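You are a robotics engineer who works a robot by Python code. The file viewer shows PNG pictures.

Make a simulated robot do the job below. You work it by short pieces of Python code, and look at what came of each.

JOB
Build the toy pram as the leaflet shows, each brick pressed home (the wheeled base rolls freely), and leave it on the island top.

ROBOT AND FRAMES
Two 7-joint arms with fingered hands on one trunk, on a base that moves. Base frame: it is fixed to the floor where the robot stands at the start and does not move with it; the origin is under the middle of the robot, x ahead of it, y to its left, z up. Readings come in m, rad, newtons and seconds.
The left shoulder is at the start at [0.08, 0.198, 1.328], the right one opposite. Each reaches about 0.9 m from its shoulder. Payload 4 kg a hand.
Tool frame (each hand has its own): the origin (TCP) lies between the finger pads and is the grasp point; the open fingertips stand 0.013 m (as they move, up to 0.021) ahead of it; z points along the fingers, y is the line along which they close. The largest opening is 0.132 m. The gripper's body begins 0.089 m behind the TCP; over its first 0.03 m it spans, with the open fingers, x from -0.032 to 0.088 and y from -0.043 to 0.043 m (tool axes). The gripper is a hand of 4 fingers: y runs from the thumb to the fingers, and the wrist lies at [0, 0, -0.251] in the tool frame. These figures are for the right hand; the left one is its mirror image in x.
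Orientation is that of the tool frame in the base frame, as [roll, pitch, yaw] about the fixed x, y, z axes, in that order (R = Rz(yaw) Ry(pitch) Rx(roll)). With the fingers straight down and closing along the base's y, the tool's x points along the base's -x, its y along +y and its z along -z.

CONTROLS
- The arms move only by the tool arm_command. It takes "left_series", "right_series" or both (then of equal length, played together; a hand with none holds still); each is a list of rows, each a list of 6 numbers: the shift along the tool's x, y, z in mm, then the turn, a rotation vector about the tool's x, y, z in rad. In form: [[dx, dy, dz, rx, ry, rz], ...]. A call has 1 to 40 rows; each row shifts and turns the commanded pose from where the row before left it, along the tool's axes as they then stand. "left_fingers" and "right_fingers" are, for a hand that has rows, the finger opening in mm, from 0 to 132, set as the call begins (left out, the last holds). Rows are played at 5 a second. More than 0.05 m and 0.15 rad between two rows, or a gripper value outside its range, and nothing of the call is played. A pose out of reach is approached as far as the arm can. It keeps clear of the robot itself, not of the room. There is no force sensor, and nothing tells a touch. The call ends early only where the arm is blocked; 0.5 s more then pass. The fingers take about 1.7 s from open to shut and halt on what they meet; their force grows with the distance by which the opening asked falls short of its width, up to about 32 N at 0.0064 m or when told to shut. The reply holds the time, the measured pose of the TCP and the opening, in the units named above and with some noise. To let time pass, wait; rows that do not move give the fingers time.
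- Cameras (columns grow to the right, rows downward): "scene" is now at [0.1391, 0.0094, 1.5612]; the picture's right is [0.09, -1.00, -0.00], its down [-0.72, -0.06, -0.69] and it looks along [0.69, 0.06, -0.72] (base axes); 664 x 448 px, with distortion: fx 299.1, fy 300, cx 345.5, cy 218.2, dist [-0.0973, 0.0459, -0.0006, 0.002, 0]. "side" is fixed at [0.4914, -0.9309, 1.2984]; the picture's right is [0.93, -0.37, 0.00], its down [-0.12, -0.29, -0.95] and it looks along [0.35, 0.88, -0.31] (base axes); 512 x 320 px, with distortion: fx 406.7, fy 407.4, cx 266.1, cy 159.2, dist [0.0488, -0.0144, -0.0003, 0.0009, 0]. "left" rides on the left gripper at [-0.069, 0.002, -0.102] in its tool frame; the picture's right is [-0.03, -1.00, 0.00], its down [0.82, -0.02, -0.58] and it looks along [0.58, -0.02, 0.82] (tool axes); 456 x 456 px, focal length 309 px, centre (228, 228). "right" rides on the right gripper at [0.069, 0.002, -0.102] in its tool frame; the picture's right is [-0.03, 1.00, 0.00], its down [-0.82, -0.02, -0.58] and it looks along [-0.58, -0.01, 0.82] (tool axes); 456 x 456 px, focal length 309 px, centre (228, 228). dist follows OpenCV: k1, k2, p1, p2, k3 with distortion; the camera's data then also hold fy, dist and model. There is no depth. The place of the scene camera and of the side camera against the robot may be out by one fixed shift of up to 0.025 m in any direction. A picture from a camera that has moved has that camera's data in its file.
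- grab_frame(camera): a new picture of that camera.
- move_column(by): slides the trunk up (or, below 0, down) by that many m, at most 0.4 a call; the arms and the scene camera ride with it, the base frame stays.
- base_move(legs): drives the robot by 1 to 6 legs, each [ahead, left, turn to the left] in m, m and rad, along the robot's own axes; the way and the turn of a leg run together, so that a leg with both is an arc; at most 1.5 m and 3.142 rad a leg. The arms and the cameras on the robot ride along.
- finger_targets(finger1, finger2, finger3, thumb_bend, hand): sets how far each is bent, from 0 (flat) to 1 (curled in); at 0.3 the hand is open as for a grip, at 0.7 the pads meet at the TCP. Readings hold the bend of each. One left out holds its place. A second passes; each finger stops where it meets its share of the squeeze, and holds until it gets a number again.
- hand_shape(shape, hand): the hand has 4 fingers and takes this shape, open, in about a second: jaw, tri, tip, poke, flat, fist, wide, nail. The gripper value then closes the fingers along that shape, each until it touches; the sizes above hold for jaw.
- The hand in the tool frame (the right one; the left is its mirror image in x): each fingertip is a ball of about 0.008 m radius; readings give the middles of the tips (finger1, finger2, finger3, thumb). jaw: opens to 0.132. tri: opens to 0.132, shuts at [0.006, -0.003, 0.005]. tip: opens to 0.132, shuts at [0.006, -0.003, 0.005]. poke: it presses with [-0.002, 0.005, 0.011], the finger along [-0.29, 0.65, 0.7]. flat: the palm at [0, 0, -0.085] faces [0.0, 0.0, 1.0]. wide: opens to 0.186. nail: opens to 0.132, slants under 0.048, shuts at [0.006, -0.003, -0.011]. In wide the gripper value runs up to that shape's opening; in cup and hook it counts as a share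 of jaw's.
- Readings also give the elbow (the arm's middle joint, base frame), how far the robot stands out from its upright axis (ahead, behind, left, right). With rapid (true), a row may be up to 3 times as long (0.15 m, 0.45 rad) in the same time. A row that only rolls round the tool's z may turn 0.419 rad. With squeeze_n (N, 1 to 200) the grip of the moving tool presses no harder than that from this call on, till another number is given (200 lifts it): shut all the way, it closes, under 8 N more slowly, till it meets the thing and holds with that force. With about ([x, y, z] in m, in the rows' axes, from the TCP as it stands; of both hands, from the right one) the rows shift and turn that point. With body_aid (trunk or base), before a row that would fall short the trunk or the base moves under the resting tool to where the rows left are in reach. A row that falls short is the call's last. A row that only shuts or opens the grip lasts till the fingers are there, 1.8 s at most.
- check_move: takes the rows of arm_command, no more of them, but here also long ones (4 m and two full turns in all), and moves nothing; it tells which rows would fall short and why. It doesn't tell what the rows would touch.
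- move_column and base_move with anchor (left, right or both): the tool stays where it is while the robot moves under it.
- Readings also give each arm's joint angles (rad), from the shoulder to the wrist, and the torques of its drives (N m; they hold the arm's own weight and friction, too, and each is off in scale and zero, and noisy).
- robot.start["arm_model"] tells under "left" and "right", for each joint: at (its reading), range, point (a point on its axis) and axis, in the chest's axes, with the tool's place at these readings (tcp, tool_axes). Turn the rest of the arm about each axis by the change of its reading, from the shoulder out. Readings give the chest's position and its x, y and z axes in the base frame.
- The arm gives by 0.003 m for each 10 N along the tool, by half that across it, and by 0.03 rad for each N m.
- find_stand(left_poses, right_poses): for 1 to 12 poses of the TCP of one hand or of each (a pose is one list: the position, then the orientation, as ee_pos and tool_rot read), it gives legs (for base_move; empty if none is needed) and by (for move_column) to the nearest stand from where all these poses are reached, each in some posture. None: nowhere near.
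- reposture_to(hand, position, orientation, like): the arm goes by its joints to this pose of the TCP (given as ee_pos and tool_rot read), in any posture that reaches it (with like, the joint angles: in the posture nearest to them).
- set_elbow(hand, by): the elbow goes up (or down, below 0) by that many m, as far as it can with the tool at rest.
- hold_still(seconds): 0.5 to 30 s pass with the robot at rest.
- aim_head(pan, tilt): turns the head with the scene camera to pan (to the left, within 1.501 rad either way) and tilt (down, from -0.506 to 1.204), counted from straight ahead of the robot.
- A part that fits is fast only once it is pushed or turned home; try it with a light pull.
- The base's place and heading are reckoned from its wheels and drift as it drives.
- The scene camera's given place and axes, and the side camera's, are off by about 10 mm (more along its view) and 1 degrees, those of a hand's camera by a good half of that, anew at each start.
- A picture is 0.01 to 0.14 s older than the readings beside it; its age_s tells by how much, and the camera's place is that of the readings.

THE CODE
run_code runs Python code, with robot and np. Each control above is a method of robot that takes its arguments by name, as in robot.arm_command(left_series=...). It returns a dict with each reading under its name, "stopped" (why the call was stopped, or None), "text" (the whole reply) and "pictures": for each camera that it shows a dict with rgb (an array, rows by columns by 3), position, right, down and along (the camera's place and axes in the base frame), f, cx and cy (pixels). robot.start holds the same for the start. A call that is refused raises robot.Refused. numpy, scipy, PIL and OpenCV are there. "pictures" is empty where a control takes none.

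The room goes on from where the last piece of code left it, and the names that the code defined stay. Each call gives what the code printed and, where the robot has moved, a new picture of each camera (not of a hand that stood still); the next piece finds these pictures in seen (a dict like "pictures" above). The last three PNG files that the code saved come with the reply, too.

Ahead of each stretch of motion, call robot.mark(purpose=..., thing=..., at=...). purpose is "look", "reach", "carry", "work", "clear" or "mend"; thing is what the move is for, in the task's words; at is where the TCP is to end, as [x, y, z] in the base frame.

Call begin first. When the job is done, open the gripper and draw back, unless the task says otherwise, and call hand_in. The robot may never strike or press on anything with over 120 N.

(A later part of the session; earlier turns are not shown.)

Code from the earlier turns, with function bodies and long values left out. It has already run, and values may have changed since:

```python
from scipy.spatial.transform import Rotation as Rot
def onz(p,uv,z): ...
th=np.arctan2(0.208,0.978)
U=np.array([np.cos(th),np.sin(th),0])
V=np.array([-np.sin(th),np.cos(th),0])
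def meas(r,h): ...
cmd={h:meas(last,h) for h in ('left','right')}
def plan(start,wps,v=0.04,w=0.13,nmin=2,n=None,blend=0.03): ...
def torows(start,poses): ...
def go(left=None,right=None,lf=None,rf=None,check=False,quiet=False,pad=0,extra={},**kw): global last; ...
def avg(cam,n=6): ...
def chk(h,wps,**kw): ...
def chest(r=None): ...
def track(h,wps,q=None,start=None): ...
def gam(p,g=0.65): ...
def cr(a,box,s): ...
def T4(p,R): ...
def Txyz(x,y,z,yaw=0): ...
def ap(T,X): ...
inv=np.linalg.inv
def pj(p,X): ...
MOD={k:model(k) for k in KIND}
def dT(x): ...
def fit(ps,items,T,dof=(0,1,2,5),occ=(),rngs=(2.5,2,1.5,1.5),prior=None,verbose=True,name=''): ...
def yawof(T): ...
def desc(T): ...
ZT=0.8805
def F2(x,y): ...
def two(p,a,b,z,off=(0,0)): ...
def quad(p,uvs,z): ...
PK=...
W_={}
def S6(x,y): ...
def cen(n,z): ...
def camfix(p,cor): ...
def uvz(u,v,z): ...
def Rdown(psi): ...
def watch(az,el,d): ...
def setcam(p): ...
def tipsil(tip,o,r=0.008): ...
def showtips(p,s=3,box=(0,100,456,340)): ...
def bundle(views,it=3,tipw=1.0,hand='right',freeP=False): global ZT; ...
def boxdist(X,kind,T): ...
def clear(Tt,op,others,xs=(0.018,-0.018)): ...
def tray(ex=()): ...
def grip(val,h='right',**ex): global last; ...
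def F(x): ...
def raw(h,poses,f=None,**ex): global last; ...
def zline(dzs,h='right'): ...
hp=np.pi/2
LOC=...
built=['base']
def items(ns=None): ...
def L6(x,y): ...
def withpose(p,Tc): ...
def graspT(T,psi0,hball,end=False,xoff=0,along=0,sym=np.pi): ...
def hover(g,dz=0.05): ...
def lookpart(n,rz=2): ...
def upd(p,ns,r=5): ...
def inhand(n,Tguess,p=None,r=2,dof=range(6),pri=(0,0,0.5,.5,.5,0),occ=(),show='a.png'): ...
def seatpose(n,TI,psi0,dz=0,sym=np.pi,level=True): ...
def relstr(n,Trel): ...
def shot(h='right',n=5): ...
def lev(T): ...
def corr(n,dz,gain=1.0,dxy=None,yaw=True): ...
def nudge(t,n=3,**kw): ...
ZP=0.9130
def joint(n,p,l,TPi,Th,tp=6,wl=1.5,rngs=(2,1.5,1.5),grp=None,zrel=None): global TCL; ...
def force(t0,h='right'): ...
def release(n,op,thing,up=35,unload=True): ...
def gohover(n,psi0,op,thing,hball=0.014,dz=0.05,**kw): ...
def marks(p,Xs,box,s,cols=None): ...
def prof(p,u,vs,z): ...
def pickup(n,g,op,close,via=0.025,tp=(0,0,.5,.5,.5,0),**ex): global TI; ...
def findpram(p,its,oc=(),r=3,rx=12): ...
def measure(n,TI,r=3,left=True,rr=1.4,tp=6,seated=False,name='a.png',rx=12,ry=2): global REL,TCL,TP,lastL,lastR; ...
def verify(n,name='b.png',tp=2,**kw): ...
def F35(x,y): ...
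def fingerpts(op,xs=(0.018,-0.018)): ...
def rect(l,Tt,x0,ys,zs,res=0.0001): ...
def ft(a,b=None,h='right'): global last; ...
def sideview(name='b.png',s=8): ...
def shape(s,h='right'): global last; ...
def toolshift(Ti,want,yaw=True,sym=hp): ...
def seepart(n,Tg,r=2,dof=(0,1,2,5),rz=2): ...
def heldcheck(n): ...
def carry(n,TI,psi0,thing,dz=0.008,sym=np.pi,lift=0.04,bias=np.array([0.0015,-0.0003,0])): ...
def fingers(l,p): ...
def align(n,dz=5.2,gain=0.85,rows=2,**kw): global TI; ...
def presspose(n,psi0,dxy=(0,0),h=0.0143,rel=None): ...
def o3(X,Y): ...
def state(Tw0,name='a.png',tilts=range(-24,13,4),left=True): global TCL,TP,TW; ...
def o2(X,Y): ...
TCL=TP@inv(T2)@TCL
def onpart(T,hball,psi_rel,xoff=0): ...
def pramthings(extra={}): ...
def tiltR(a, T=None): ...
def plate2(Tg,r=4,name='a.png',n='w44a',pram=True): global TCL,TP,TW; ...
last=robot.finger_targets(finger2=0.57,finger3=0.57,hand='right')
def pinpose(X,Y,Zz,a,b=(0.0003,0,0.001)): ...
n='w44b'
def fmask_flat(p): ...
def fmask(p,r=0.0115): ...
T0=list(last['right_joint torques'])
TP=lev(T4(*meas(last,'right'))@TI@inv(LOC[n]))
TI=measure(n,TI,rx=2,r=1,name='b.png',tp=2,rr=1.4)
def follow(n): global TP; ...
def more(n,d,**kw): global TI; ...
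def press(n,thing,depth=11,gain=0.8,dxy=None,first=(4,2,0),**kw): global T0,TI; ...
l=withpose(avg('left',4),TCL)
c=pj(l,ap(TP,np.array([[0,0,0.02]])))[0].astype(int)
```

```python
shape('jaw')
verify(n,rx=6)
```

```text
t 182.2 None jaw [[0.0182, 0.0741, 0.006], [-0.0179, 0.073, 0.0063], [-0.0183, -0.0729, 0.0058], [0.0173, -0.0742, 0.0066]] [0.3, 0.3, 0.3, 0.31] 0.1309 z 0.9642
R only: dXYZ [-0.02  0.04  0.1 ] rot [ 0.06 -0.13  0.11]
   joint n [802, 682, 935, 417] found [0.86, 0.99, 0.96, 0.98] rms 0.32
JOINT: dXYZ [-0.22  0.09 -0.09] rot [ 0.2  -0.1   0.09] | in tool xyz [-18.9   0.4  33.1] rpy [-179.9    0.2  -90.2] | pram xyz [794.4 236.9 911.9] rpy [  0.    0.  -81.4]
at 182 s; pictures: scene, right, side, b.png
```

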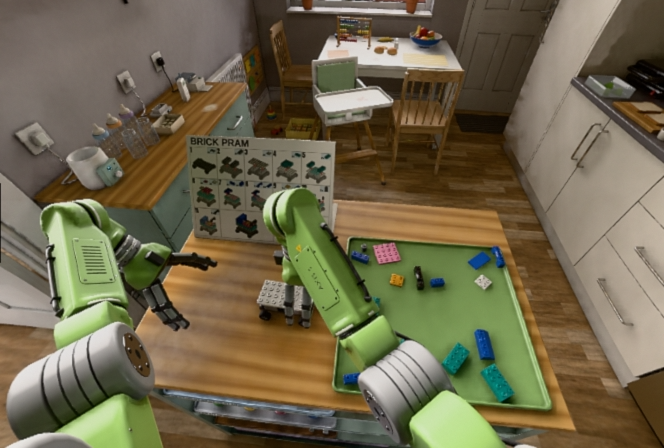

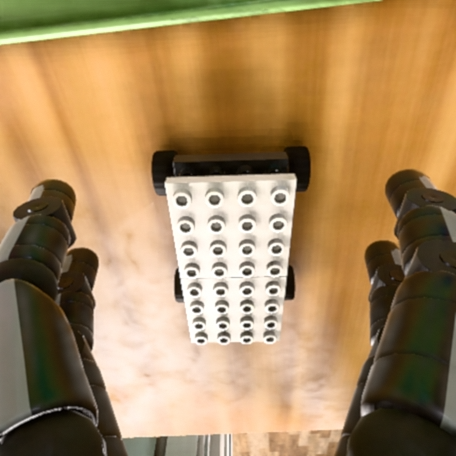

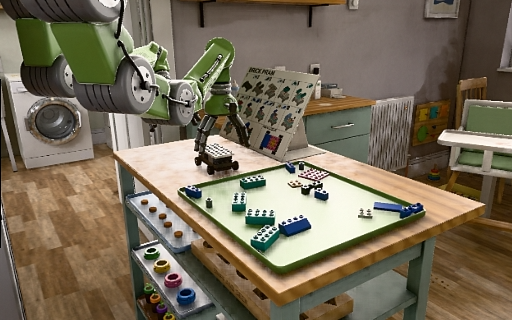

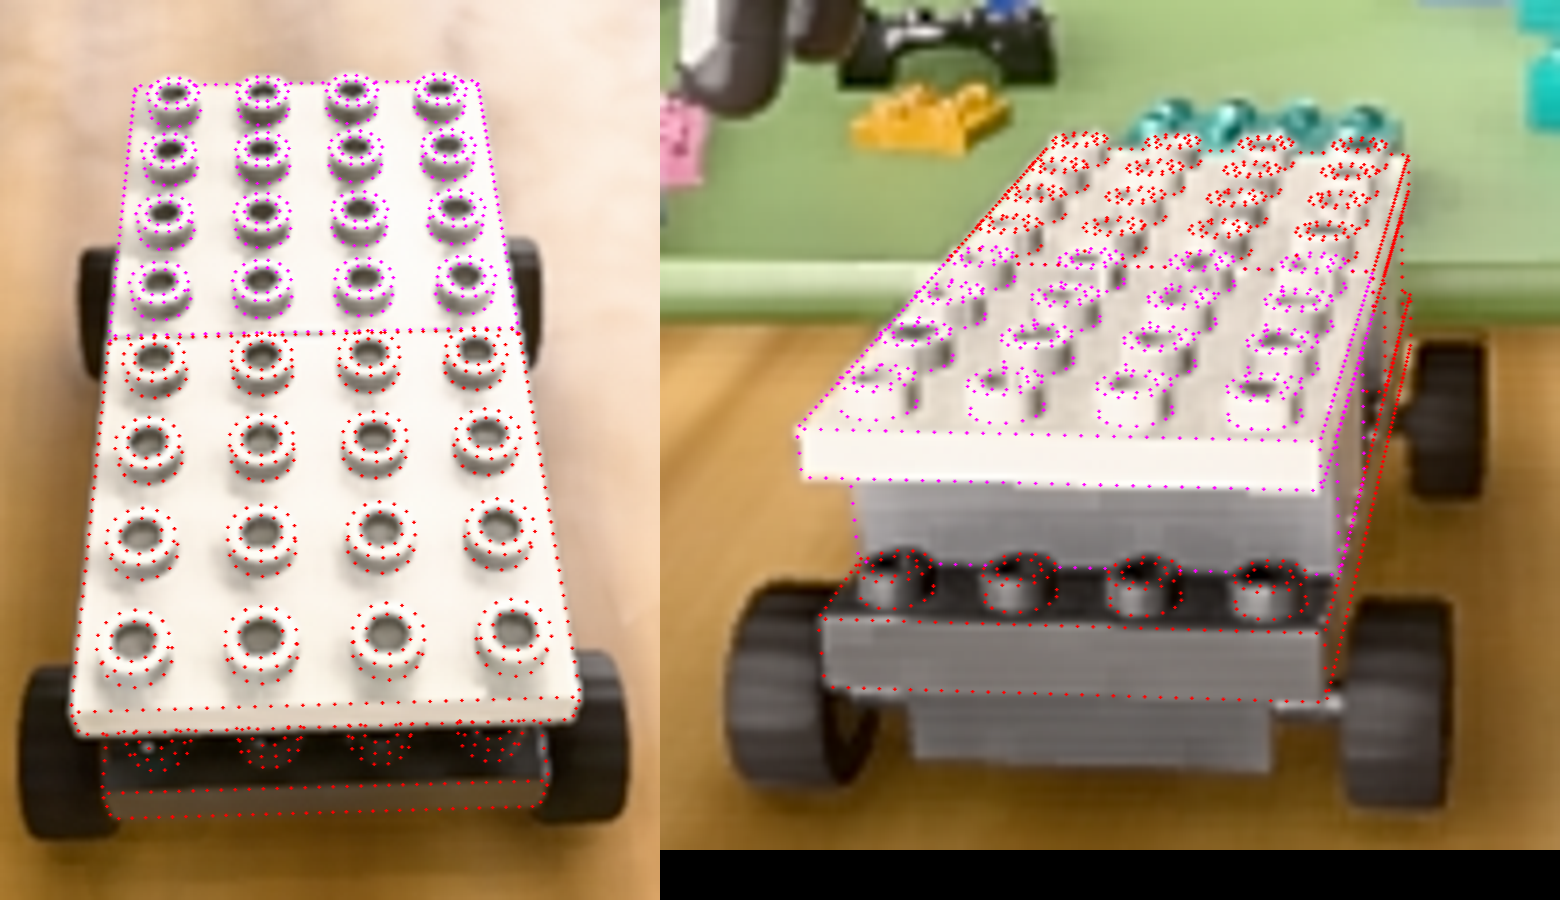

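```python
built.append('w44b');W_.pop('w44b')
for m in ['tealD','tealB','tealA','tealC']: print(m,desc(LOC[m]))
n='tealD'
g=graspT(W_[n],np.radians(28),0.014);print(clear(T4(*g),0.047,tray([n])))
res=gohover(n,np.radians(28),47,'teal 2x4 brick',hball=0.014,dz=0.045)
```

```text
tealD xyz [ 0.  16.  25.6] rpy [0. 0. 0.]
tealB xyz [  0.  -16.   25.6] rpy [0. 0. 0.]
tealA xyz [-48.    0.   25.6] rpy [ 0.  0. 90.]
tealC xyz [48.   0.  25.6] rpy [ 0.  0. 90.]
[(12.6, 'slope'), (31.3, 'tealC'), (96.1, 'tealB')]
(14, "right hand would fall short: row 11, 12 (row 11: the arm would meet the robot's body; short by 0.016 m and 0.035 rad; another posture of the arm reaches the last pose; with body_aid the robot looks for a place from which the rows are in reach)") psi 27.783184451617146
at 182 s; pictures: scene, side
```

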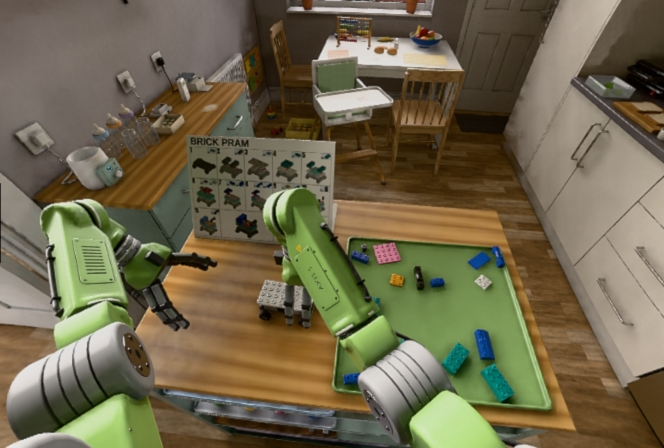

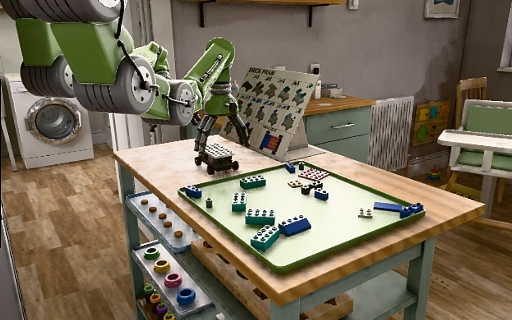

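```python
p0,R0=cmd['right']
for dz in (0.02,0.045,0.07):
    hv=hover(g,dz)
    for mid in (None,0.7):
        W=[hv,g] if mid is None else [(np.r_[uvz(0.80,-0.33,0)[:2],max(p0[2],hv[0][2])],Rdown(np.radians(45))),hv,g]
        print(dz,mid,robot.check_move(right_series=torows(cmd['right'],plan(cmd['right'],W)))['text'].split('\n')[0])
tr=track('right',[hover(g,0.045),g]);print(tr);print(last['right_joint angles'],chest())
```

```text
0.02 None every row is in reach
0.02 0.7 every row is in reach
0.045 None right hand would fall short: row 11, 12 (row 11: the arm would meet the robot's body; short by 0.016 m and 0.035 rad; another posture of the arm reaches the last pose; with body_aid the robot looks for a place from which the rows are in reach)
0.045 0.7 every row is in reach
0.07 None right hand would fall short: row 11, 12, 13 (row 11: the arm would meet the robot's body; short by 0.005 m and 0.017 rad; another posture of the arm reaches the last pose; with body_aid the robot looks for a place from which the rows are in reach)
0.07 0.7 right hand would fall short: row 13 (row 13: the arm would meet the robot's body; short by 0.035 m and 0.07 rad; another posture of the arm reaches the last pose; with body_aid the robot looks for a place from which the rows are in reach)
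[[-0.678  0.363  0.629  0.974  2.098  2.576 -0.281  0.     0.   ]
 [-0.64   0.221  0.744  1.034  2.03   2.658 -0.311  0.     0.   ]
 [-0.589  0.062  0.868  1.096  1.965  2.732 -0.336  0.     0.   ]
 [-0.531 -0.087  0.974  1.156  1.916  2.787 -0.352  0.     0.   ]
 [-0.465 -0.225  1.058  1.22   1.882  2.824 -0.363  0.     0.   ]
 [-0.388 -0.349  1.12   1.289  1.86   2.848 -0.371  0.     0.   ]
 [-0.301 -0.458  1.16   1.359  1.849  2.86  -0.379  0.     0.   ]
 [-0.202 -0.55   1.185  1.427  1.848  2.861 -0.389  0.     0.   ]
 [-0.09  -0.622  1.196  1.487  1.855  2.853 -0.403  0.     0.   ]
 [ 0.033 -0.675  1.197  1.534  1.866  2.842 -0.425  0.     0.   ]
 [ 0.165 -0.707  1.196  1.564  1.879  2.828 -0.454  0.     0.   ]
 [ 0.28  -0.699  1.153  1.591  1.909  2.796 -0.463  0.     0.   ]
 [ 0.313 -0.636  1.006  1.643  1.995  2.7   -0.388  0.     0.   ]
 [ 0.313 -0.599  0.919  1.668  2.053  2.633 -0.331  0.     0.   ]]
[-0.696, 0.428, 0.585, 0.934, 2.121, 2.543, -0.274] (array([ 0.356, -0.045,  1.351]), array([[ 0.981, -0.195,  0.002],
       [ 0.195,  0.981,  0.002],
       [-0.002, -0.002,  1.   ]]))
at 182 s; pictures: scene, side
```

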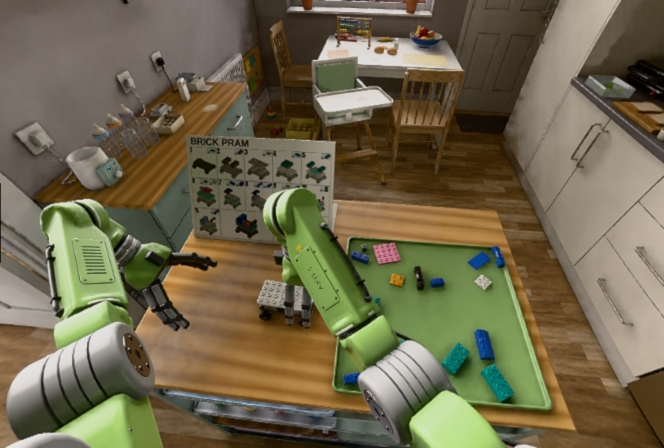

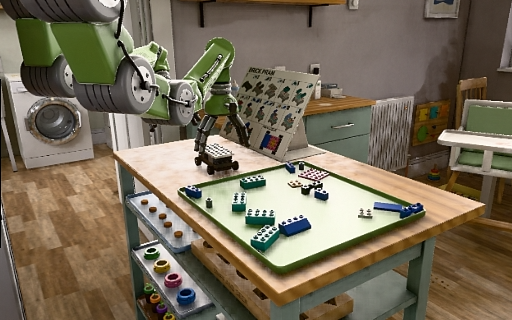

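```python
def reachvia(n,g,op,thing,vias=(),dz=0.03,look=True):
    hv=hover(g,dz);W=list(vias)+[hv];c=chk('right',W+[g]);print(c)
    if 'every row' not in c[1]: return None
    ob={**tray(),**pramthings()};cl=min(clear(T4(*q),op*1e-3,ob)[0] for q in plan(cmd['right'],W,n=40));print('path clear',cl)
    if cl[0]<4: return None
    robot.mark(purpose='reach',thing=thing,at=F(g[0]));go(right=W,rf=op)
    return lookpart(n) if look else True
res=reachvia(n,g,47,'teal 2x4 brick',[(uvz(0.80,-0.30,0.968),Rdown(np.radians(45)))],dz=0.032)
```

```text
(15, 'every row is in reach')
path clear (10.5, 'w44b')
t 185.6 stopped None chest z 1.3559
right pos [ 0.753 -0.26   0.937] uvz [ 0.682 -0.411  0.937] err mm [-2.846 -2.542  1.388] rot err [-0.002  0.001 -0.001] open 0.0472 q [0.312, -0.672, 1.079, 1.627, 1.932, 2.766, -0.447]
tealD xyz [ 754.7 -257.6  885.8] rpy [ 0.   0.  39.9] n 394 rms 0.51 found 0.98
 was xyz [ 755.6 -257.2  884.9] rpy [ 0.   0.  39.8]
at 186 s; pictures: scene, right, side, a.png
```

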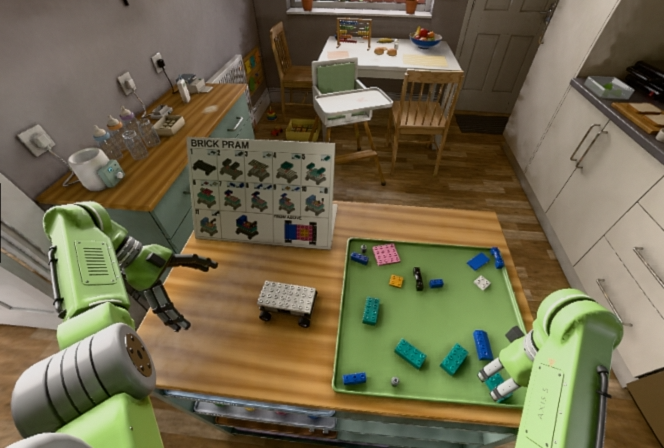

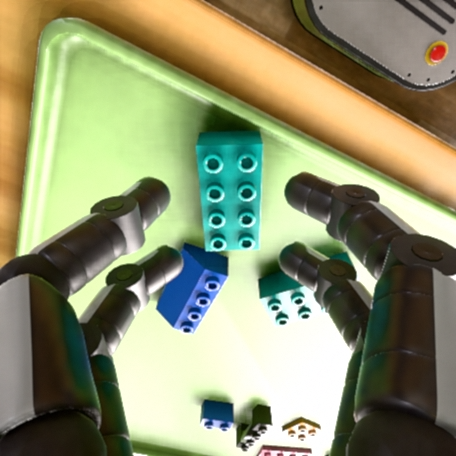

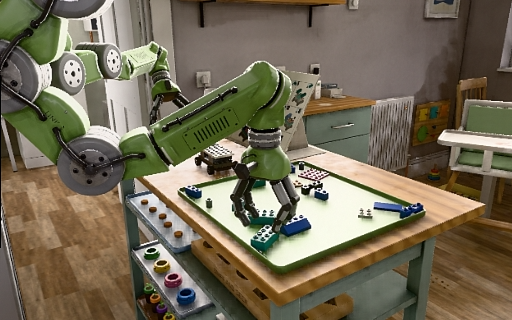

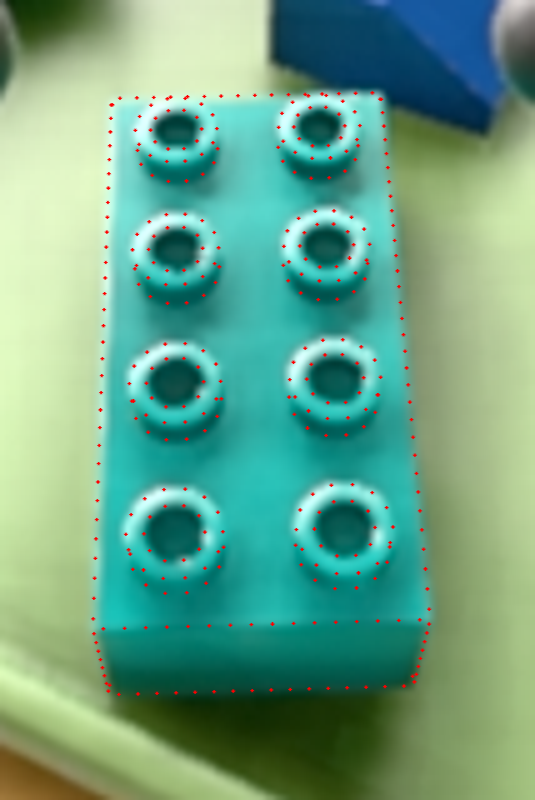

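```python
p,T=res;W_[n]=T;upd(p,['slope','tealC'],3)
print([round(float(onz(p,np.array(q),ZT+0.004)@U),4) for q in ((230,112),(300,148),(400,203))])
def bias(f=0.6): return (cmd['right'][0]-meas(last,'right')[0])*f*np.array([1,1,0.5])
g=graspT(T,np.radians(28),0.014);P_,R_=fingerpts(0.047);X_=ap(T4(*g),P_);print('lowest u of low finger points',min((x@U-r_) for x,r_ in zip(X_,R_) if x[2]-r_<ZT+0.0115))
g=(g[0]+bias(),g[1])
pickup(n,g,47,14,via=0.018)
```

```text
slope xyz [ 832.4 -233.4  884.9] rpy [ 0.   0.  14.2] n 274 rms 0.58 found 0.97
   was xyz [ 832.7 -233.   884.9] rpy [ 0.   0.  14.1]
tealC xyz [ 780.5 -168.   884.9] rpy [  0.    0.  -28.1] n 204 rms 0.41 found 0.91
   was xyz [ 781.3 -168.3  884.9] rpy [  0.    0.  -28.1]
[0.6469, 0.6471, 0.6492]
lowest u of low finger points 0.6436774296459181
clear [(10.8, 'slope'), (30.1, 'tealC'), (94.9, 'tealB')]
t 186.9 stopped None chest z 1.3559
right pos [ 0.755 -0.257  0.905] uvz [ 0.686 -0.408  0.905] err mm [-0.928 -0.652  1.076] rot err [-0.003  0.003 -0.002] open 0.0472 q [0.302, -0.576, 0.878, 1.691, 2.037, 2.646, -0.332]
t 187.8 stopped None chest z 1.3559
right pos [ 0.755 -0.257  0.905] uvz [ 0.685 -0.409  0.905] err mm [-1.228 -1.152  0.876] rot err [-0.003  0.003 -0.002] open 0.0293 q [0.304, -0.578, 0.878, 1.691, 2.037, 2.646, -0.333]
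[[0.0183, 0.0212, 0.004], [-0.0179, 0.0203, 0.0039], [-0.0184, -0.0222, 0.0041], [0.0177, -0.0195, 0.0038]] [0.63, 0.63, 0.63, 0.61]
held tealD xyz [ 755.4 -257.4  887.1] rpy [ 0.4  0.1 39.5] n 326 rms 0.48 found 0.98
  in tool xyz [-0.1 -0.3 18.2] rpy [-179.6    0.2 -179.8]
at 188 s; pictures: scene, right, side, a.png
```

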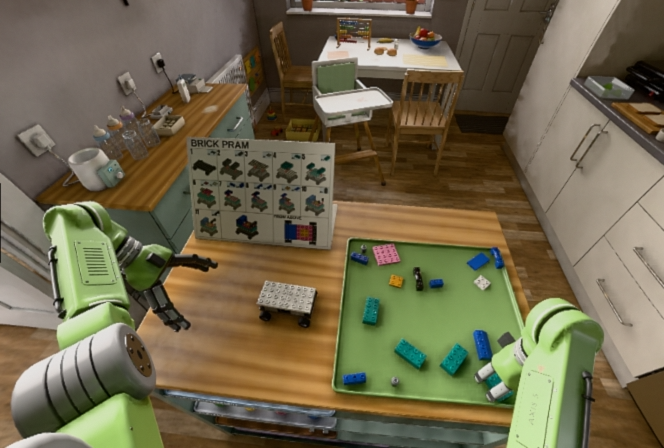

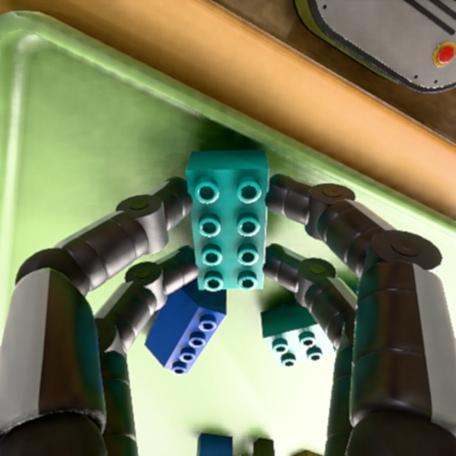

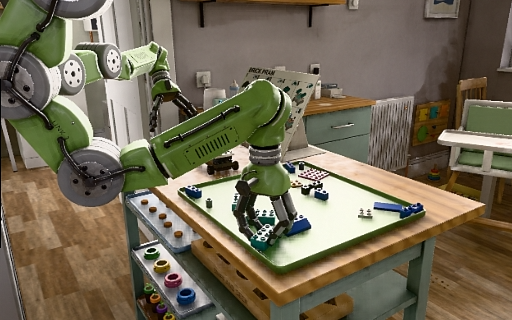

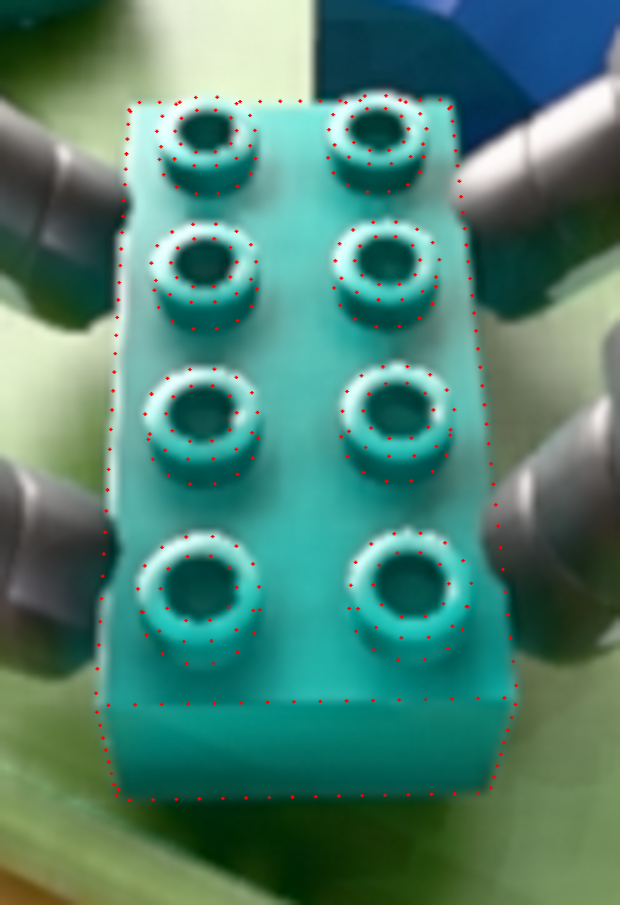

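```python
if carry(n,TI,hp,'teal 2x4 brick',lift=0.033):
    TI=measure(n,TI)
```

```text
t 189.0 stopped None chest z 1.3559
right pos [ 0.759 -0.229  0.945] uvz [ 0.695 -0.382  0.945] err mm [ -52.03  -468.241  -18.474] rot err [-0.006 -0.004 -0.976] open 0.0291 q [0.202, -0.675, 1.119, 1.606, 1.887, 2.81, -0.436]
code15:19: RuntimeWarning: Mean of empty slice.
  s=np.sqrt(np.minimum(gdir(p,Q,n[None],1),25)).mean(1);k=s.argmax()
numpy/_core/_methods.py:136: RuntimeWarning: invalid value encountered in divide
  ret = um.true_divide(
Traceback (most recent call last):
  File "code36", line 3, in findpram
    T=lev(TP);T[2,3]=ZP;T=coarse(p,its,T,rx,r,2,0,1.0,1,oc,maxn=300);T=coarse(p,its,T,1,1,0.5,1.2,.6,.5,oc,maxn=300)
                                                                       ~~~~~~^^^^^^^^^^^^^^^^^^^^^^^^^^^^^^^^^^^^^^^
  File "code15", line 12, in coarse
    X,Tn=gather(p,items,T,occ);
         ~~~~~~^^^^^^^^^^^^^^^
  File "code15", line 8, in gather
    v=visible(p,ap(T,X),[(MOD[k],T@L) for k,L in items]+[(MOD[k],L) for k,L in occ])
                ~~^^^^^
  File "code12", line 42, in ap
    def ap(T,X): return X@T[:3,:3].T+T[:3,3]
                          ~^^^^^^^
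TypeError: 'NoneType' object is not subscriptable
at 189 s; pictures: scene, right, side
```

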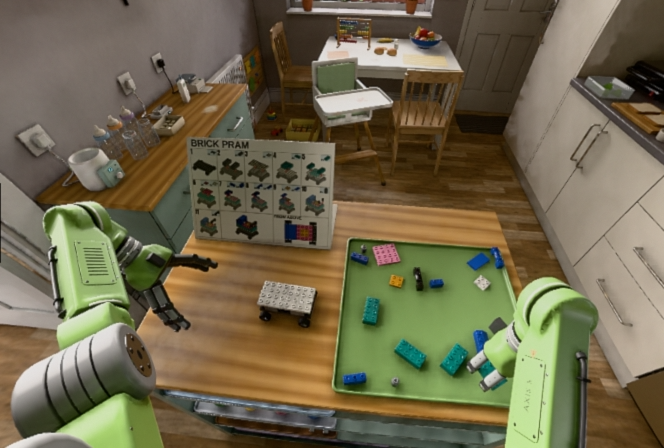

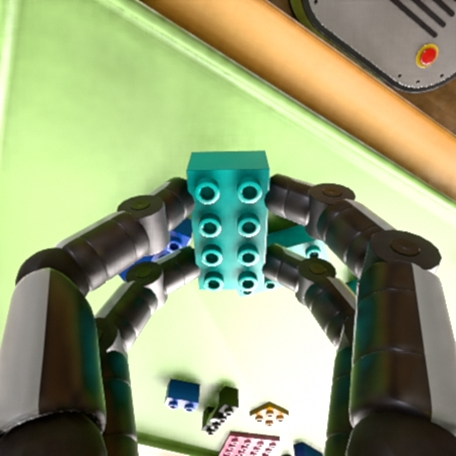

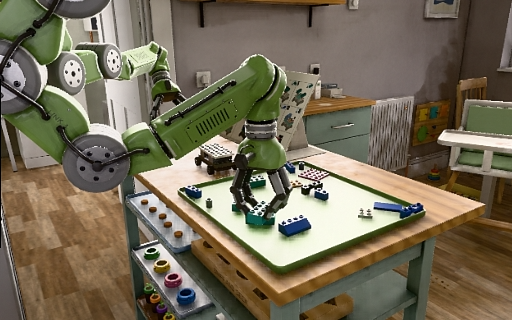

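```python
print(robot.check_move(right_series=[[0.]*6])['text'])
print(ap(T4(*meas(last,'right')),np.array(last['right_fingertips'])))
def report(r,hs):
    print('t',r['time_s'],'stopped',r['stopped'],'chest z',r['chest position'][2])
    for h in hs:
        p,R=meas(r,h); print(h,'uvz',np.array([p@U,p@V,p[2]]),'err mm',np.round((p-cmd[h][0])*1000,1),'rot err',Rot.from_matrix(R@cmd[h][1].T).as_rotvec(),'open',r[h+'_opening'],'q',r[h+'_joint angles'])
    if r['stopped'] or 'out of reach' in r['text']:
        for h in hs: cmd[h]=meas(r,h)
        raise RuntimeError('ENDED EARLY: '+str(r['stopped'])+' '.join(x for x in r['text'].split('\n') if 'reach' in x))
```

```text
every row is in reach
right fingertips at the last pose, as now bent (base frame): [[0.731, -0.225, 0.94], [0.758, -0.201, 0.94], [0.785, -0.23, 0.94], [0.759, -0.255, 0.94]]
[[ 0.732 -0.226  0.941]
 [ 0.759 -0.202  0.941]
 [ 0.786 -0.231  0.942]
 [ 0.76  -0.256  0.942]]
at 189 s; pictures: scene, side
```

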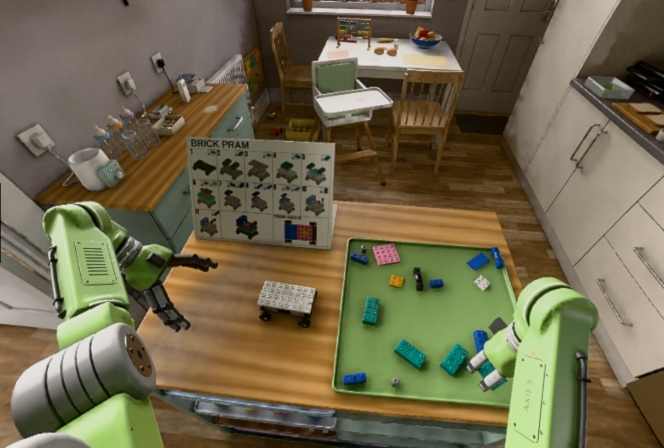

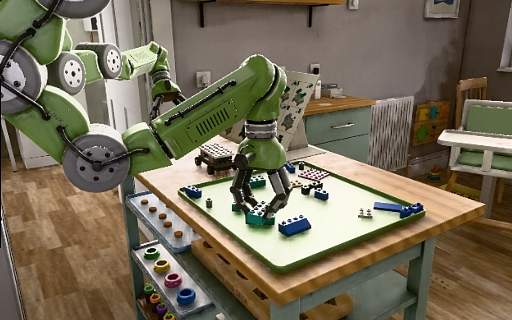

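```python
pm,Rm=meas(last,'right');cmd['right']=(pm+[-0.0005,0.0005,-0.001],Rdown(np.arctan2(-Rm[1,0],-Rm[0,0])-th))
def carry(n,TI,psi0,thing,dz=0.008,sym=np.pi,lift=0.033,bias=np.array([0.002,0.0003,0.001]),bow=0.0,v=0.035,xtra=0.0):
    t=seatpose(n,TI,psi0,dz,sym);t=(t[0]+bias,t[1]);p0,R0=cmd['right']
    top=max(TP[2,3]+LOC[m][2,3]+MOD[PK[m]]['h'] for m in built)+0.004
    zc=max(top+0.012+max(TI[2,3],0.015),p0[2]+lift,t[0][2]+0.012)+xtra
    z1=max(p0[2]+lift,ZT+0.023+0.010+TI[2,3]);d=t[0][:2]-p0[:2];L=np.linalg.norm(d);f=max(0.3,1-0.15/L)
    rv=Rot.from_matrix(R0.T@t[1]).as_rotvec();Rf=lambda f:R0@Rot.from_rotvec(rv*f).as_matrix()
    W=[(np.r_[p0[:2],z1],R0)] if lift>0 else []
    if bow: W+=[(np.r_[p0[:2]+d*f*.35,z1+0.002]+U*bow,Rf(f*.35))]
    W+=[(np.r_[p0[:2]+d*f,max(zc,z1)]+U*bow*.5,Rf(f)),(np.r_[t[0][:2],zc+0.003],t[1]),t]
    c=chk('right',W,v=v,blend=0.015)
    if 'every row' not in c[1]: print(c);return False
    robot.mark(purpose='carry',thing=thing,at=F(t[0]-[0,0,dz]));go(right=W,v=v,blend=0.015);return True
if carry(n,TI,hp,'teal 2x4 brick',lift=0,bow=0.06,dz=0.01):
    TI=measure(n,TI,r=4,rx=6)
```

```text
t 192.7 stopped None chest z 1.3546
right uvz [0.841 0.068 0.964] err mm [-3.4  1.7 -2.4] rot err [-0.008  0.001  0.002] open 0.0291 q [-0.749, 0.709, 0.314, 0.817, 2.274, 2.334, -0.079]
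R only: dXYZ [-1.92 -0.77  8.7 ] rot [-0.02 -0.    0.02]
   joint n [643, 311, 1094, 182] found [0.96, 0.96, 0.96, 0.95] rms 0.34
JOINT: dXYZ [-2.01 -0.81  8.48] rot [-0.05 -0.    0.04] | in tool xyz [-0.4 -0.5 18.1] rpy [ 179.9    0.5 -179.6] | pram xyz [794.2 237.2 912.2] rpy [  0.    0.  -81.4]
at 193 s; pictures: scene, right, side, a.png
```

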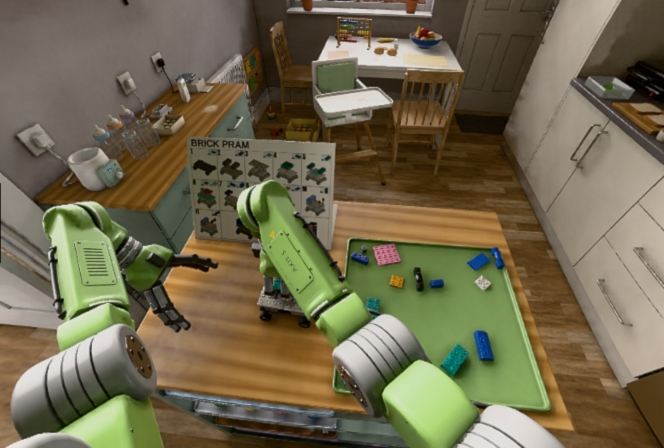

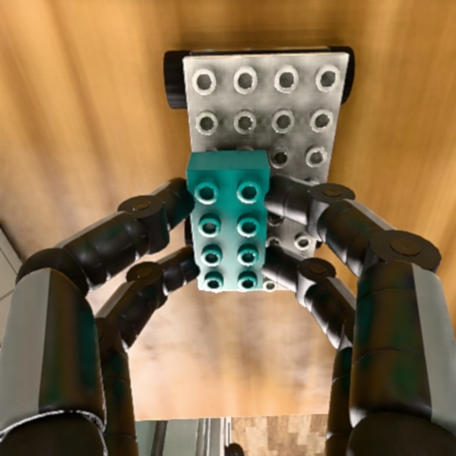

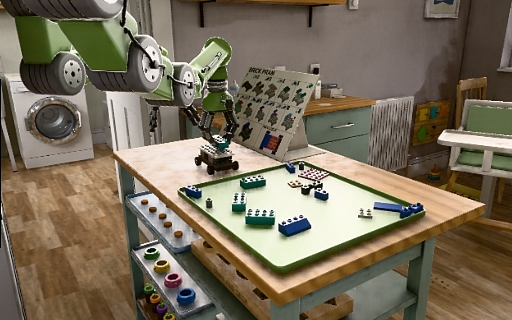

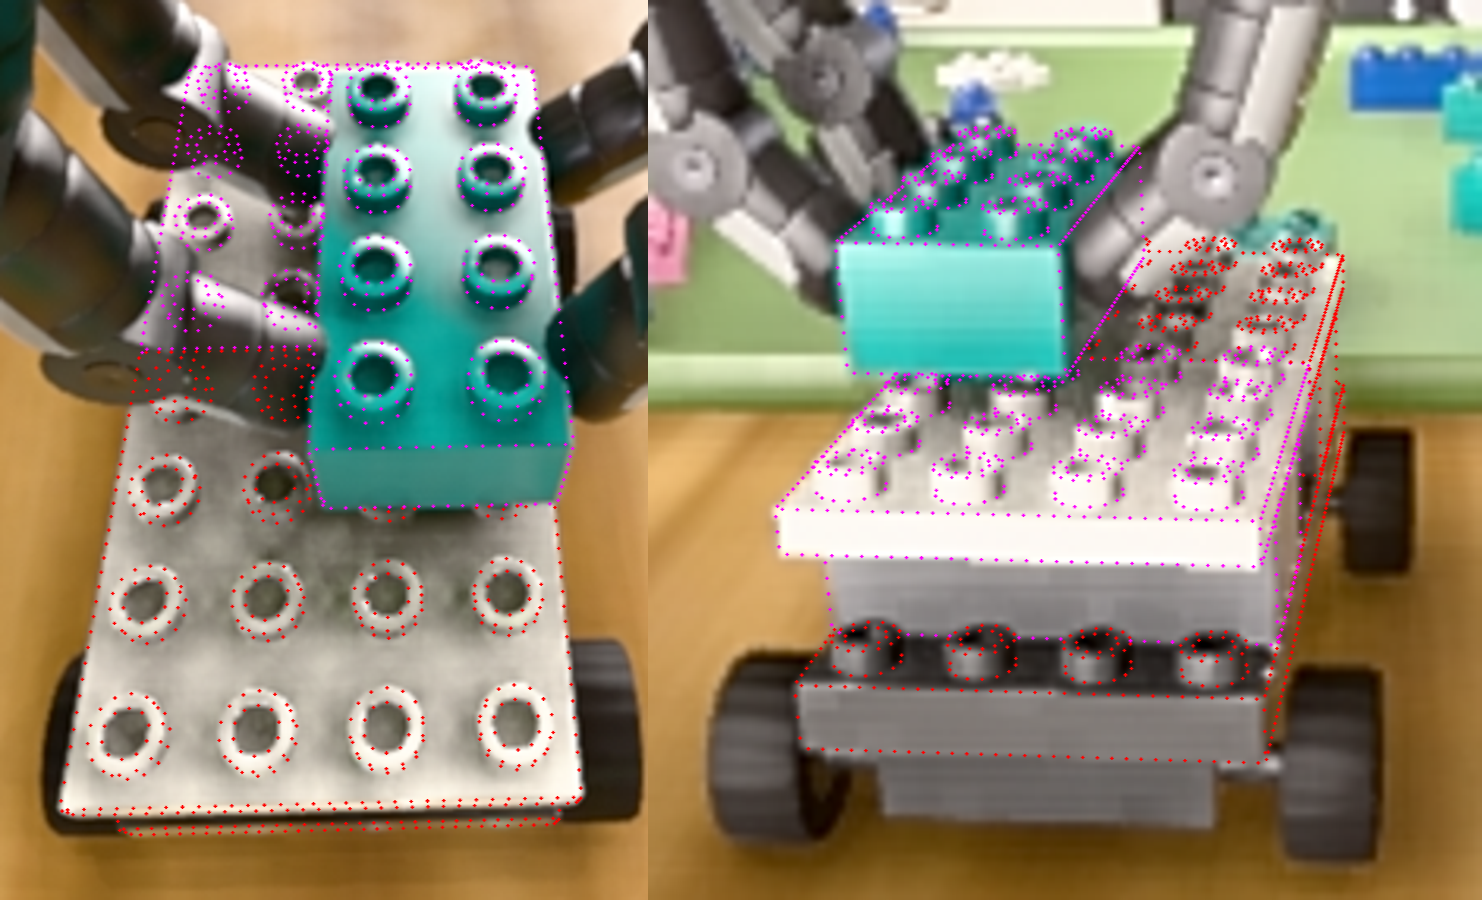

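```python
align(n,4.8,0.9)
```

```text
t 193.4 stopped None chest z 1.3546
right uvz [0.842 0.066 0.962] err mm [-3.2  2.  -1.2] rot err [-0.004 -0.001  0.005] open 0.0291 q [-0.747, 0.7, 0.312, 0.826, 2.279, 2.327, -0.075]
   torq [0.68, 12.87, 16.28, 5.41, -0.31, 0.27, -0.06]
R only: dXYZ [-0.49 -0.56  5.43] rot [-0.01  0.    0.01]
   joint n [648, 309, 1045, 176] found [0.94, 0.97, 0.96, 0.93] rms 0.32
JOINT: dXYZ [-0.61 -0.57  5.23] rot [-0.02  0.02 -0.02] | in tool xyz [-0.3 -0.5 18.1] rpy [-179.9    0.2 -179.6] | pram xyz [795.  237.2 912.9] rpy [  0.    0.  -81.3]
at 193 s; pictures: scene, right, side, a.png
```

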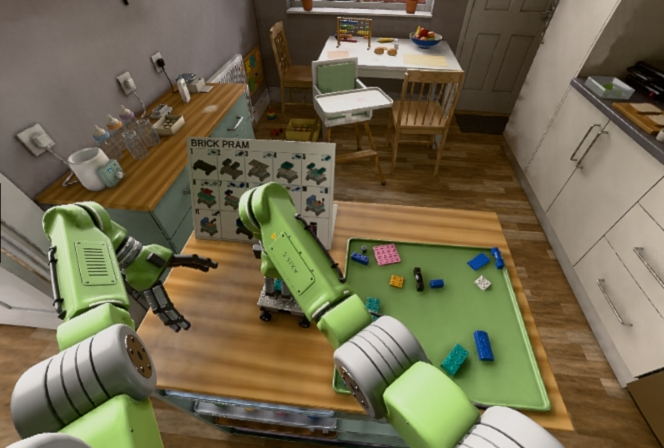

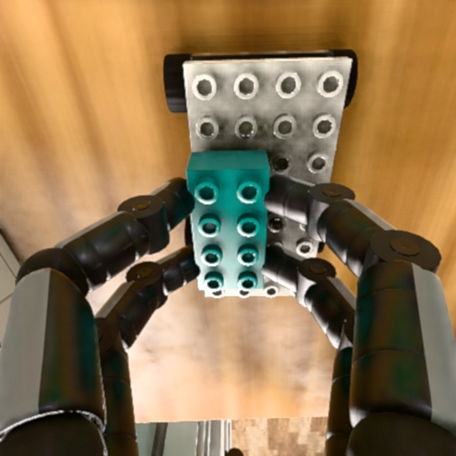

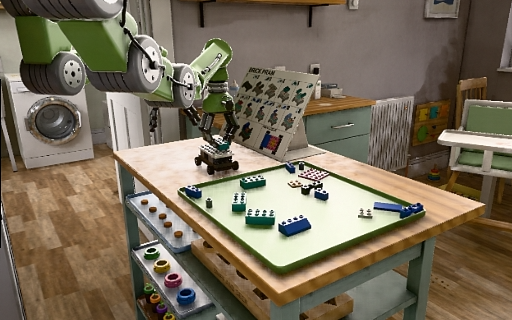

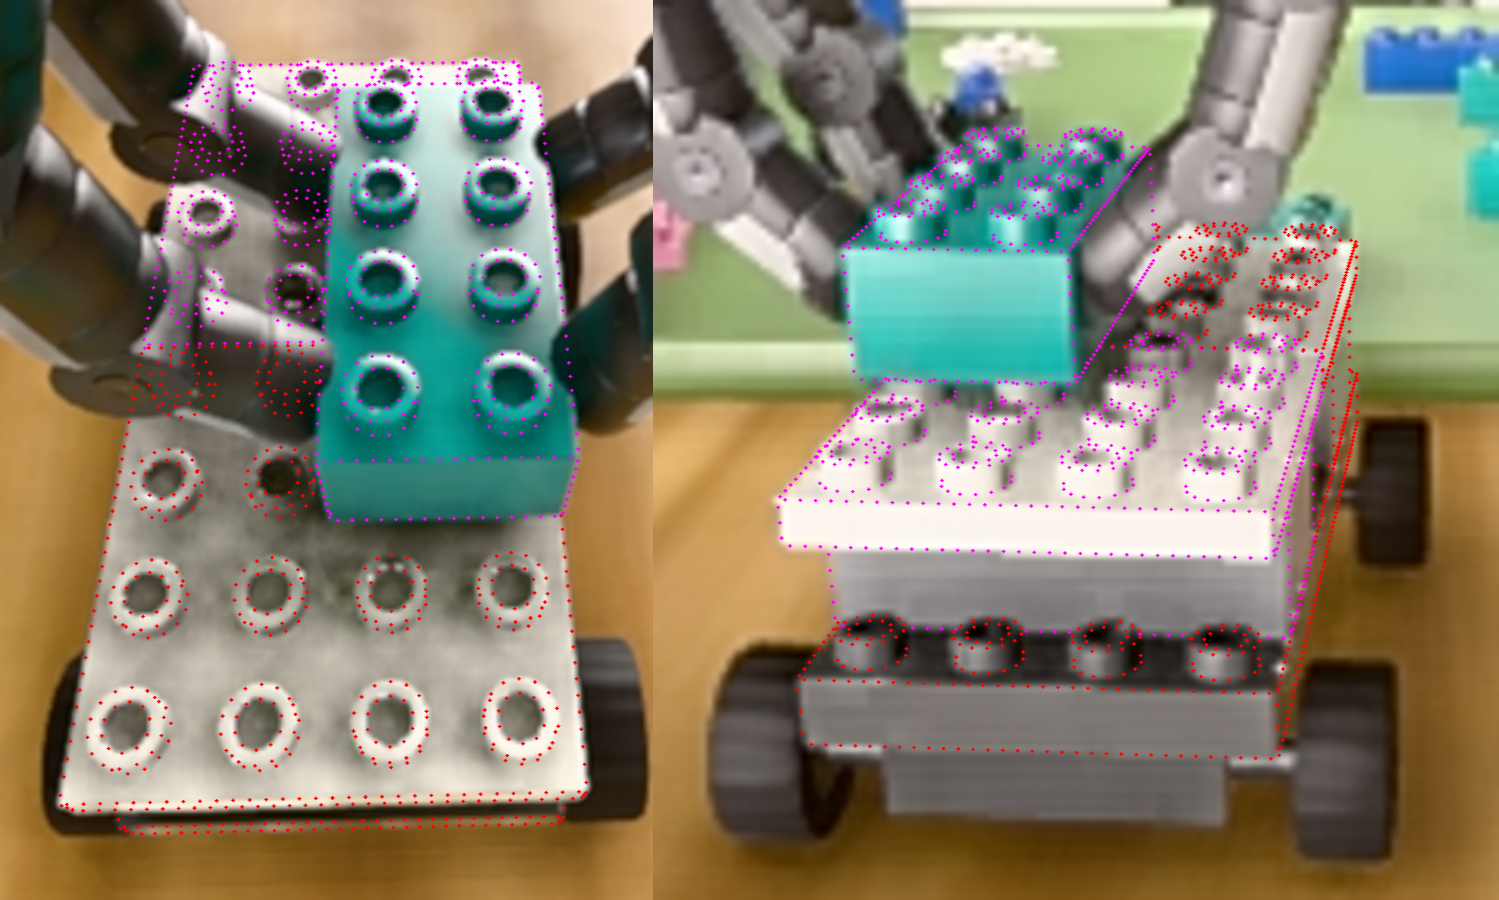

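```python
press(n,'teal 2x4 brick',depth=17,gain=0.9,first=(4.5,3,0.5))
```

```text
t 195.6 stopped None chest z 1.3555
right uvz [0.844 0.07  0.955] err mm [-2.8  6.2 14. ] rot err [ 0.004 -0.008  0.003] open 0.0303 q [-0.745, 0.73, 0.267, 0.812, 2.325, 2.26, -0.031]
   torq [2.95, 2.06, 0.22, -0.57, -1.24, -1.48, -0.03]
F 24.026880043206756 [[0.0183, 0.0212, 0.004], [-0.0179, 0.0209, 0.0035], [-0.018, -0.0198, 0.0033], [0.0184, -0.0194, 0.0026]]
R only: dXYZ [ 0.07 -0.04  0.25] rot [ 0.13 -0.08 -0.04]
   joint n [673, 309, 961, 196] found [0.95, 0.95, 0.96, 0.92] rms 0.33
JOINT: dXYZ [-0.06 -0.08  0.01] rot [ 0.11 -0.05 -0.05] | in tool xyz [-0.2  0.  16.9] rpy [-179.6   -0.2 -179.6] | pram xyz [795.  241.3 912.3] rpy [  0.    0.  -81.3]
at 196 s; pictures: scene, right, side, b.png
```

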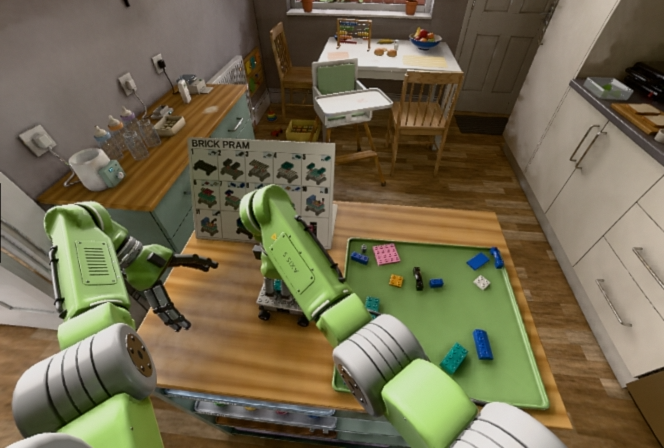

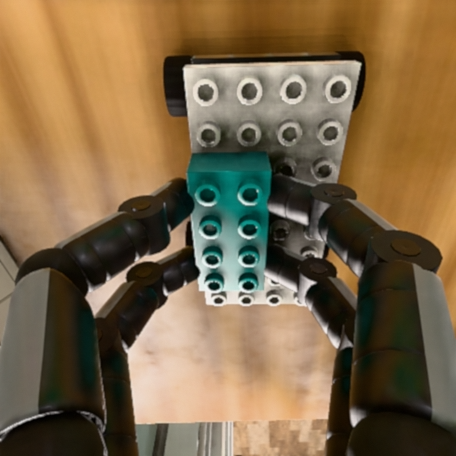

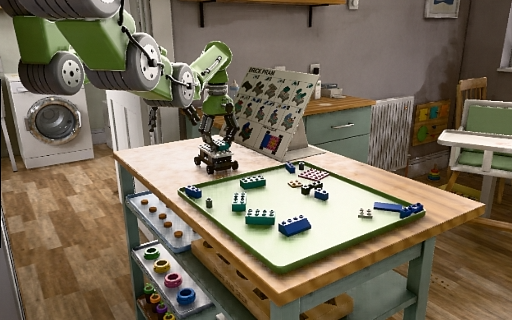

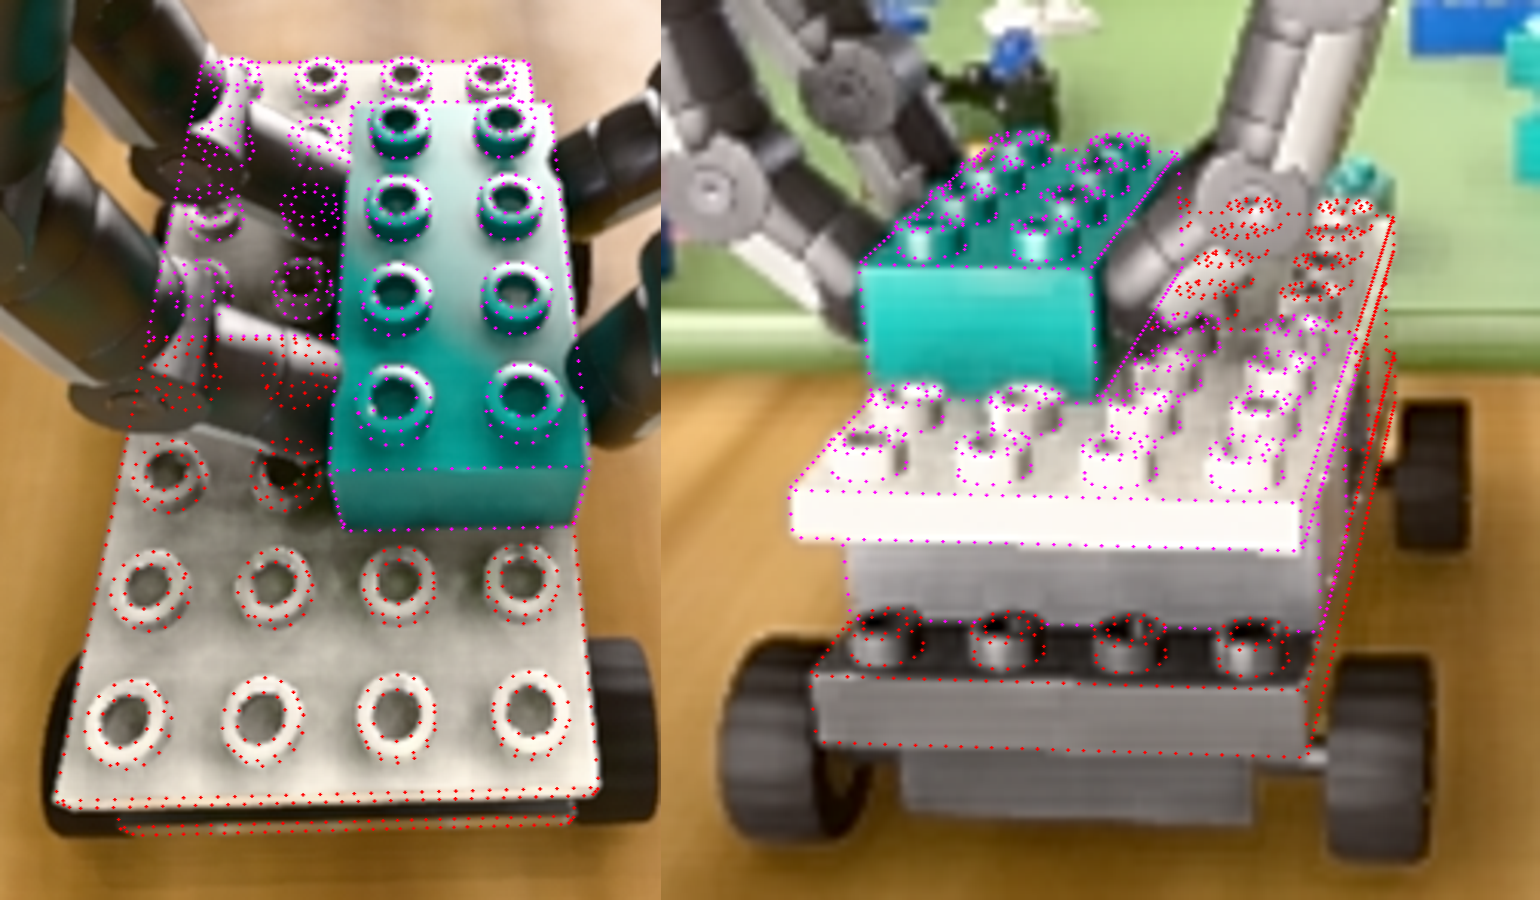

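```python
def release(n,op,thing,up=32,res=0.0):
    p,R=cmd['right'];pm=meas(last,'right')[0];d=(pm[2]-p[2])*1000+res
    robot.mark(purpose='clear',thing=thing,at=F(pm+[0,0,up*1e-3]))
    if d>1.5: raw('right',zline([d*.6,d]))
    raw('right',zline([1,3,9,up*.55,up*.88,up]),f=op)
def done(n): built.append(n);W_.pop(n,None);print('built',built)
release(n,46,'teal 2x4 brick',res=0.5)
verify(n,rx=7)
```

```text
t 196.3 stopped None chest z 1.3555
right uvz [0.842 0.066 0.957] err mm [-3.2  2.   1.8] rot err [-0.006 -0.     0.003] open 0.0303 q [-0.745, 0.709, 0.293, 0.82, 2.297, 2.3, -0.058]
   torq [1.18, 10.7, 13.51, 4.26, -0.74, -0.14, -0.17]
t 197.9 stopped None chest z 1.3549
right uvz [0.843 0.066 0.987] err mm [-2.7  2.4 -0.1] rot err [-0.004 -0.002  0.004] open 0.0469 q [-0.744, 0.698, 0.375, 0.813, 2.217, 2.416, -0.141]
   torq [0.82, 13.0, 15.4, 5.0, -0.37, 0.27, -0.1]
R only: dXYZ [ 0.26 -0.03  0.48] rot [ 0.02 -0.33  0.06]
   joint n [844, 388, 1066, 299] found [0.98, 0.96, 0.95, 0.93] rms 0.33
JOINT: dXYZ [-0.08 -0.09 -0.03] rot [-0.08 -0.13 -0.01] | in tool xyz [-0.9 -2.  47.6] rpy [-179.8    0.1 -179.8] | pram xyz [797.  238.2 914. ] rpy [  0.    0.  -81.1]
at 198 s; pictures: scene, right, side, b.png
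```

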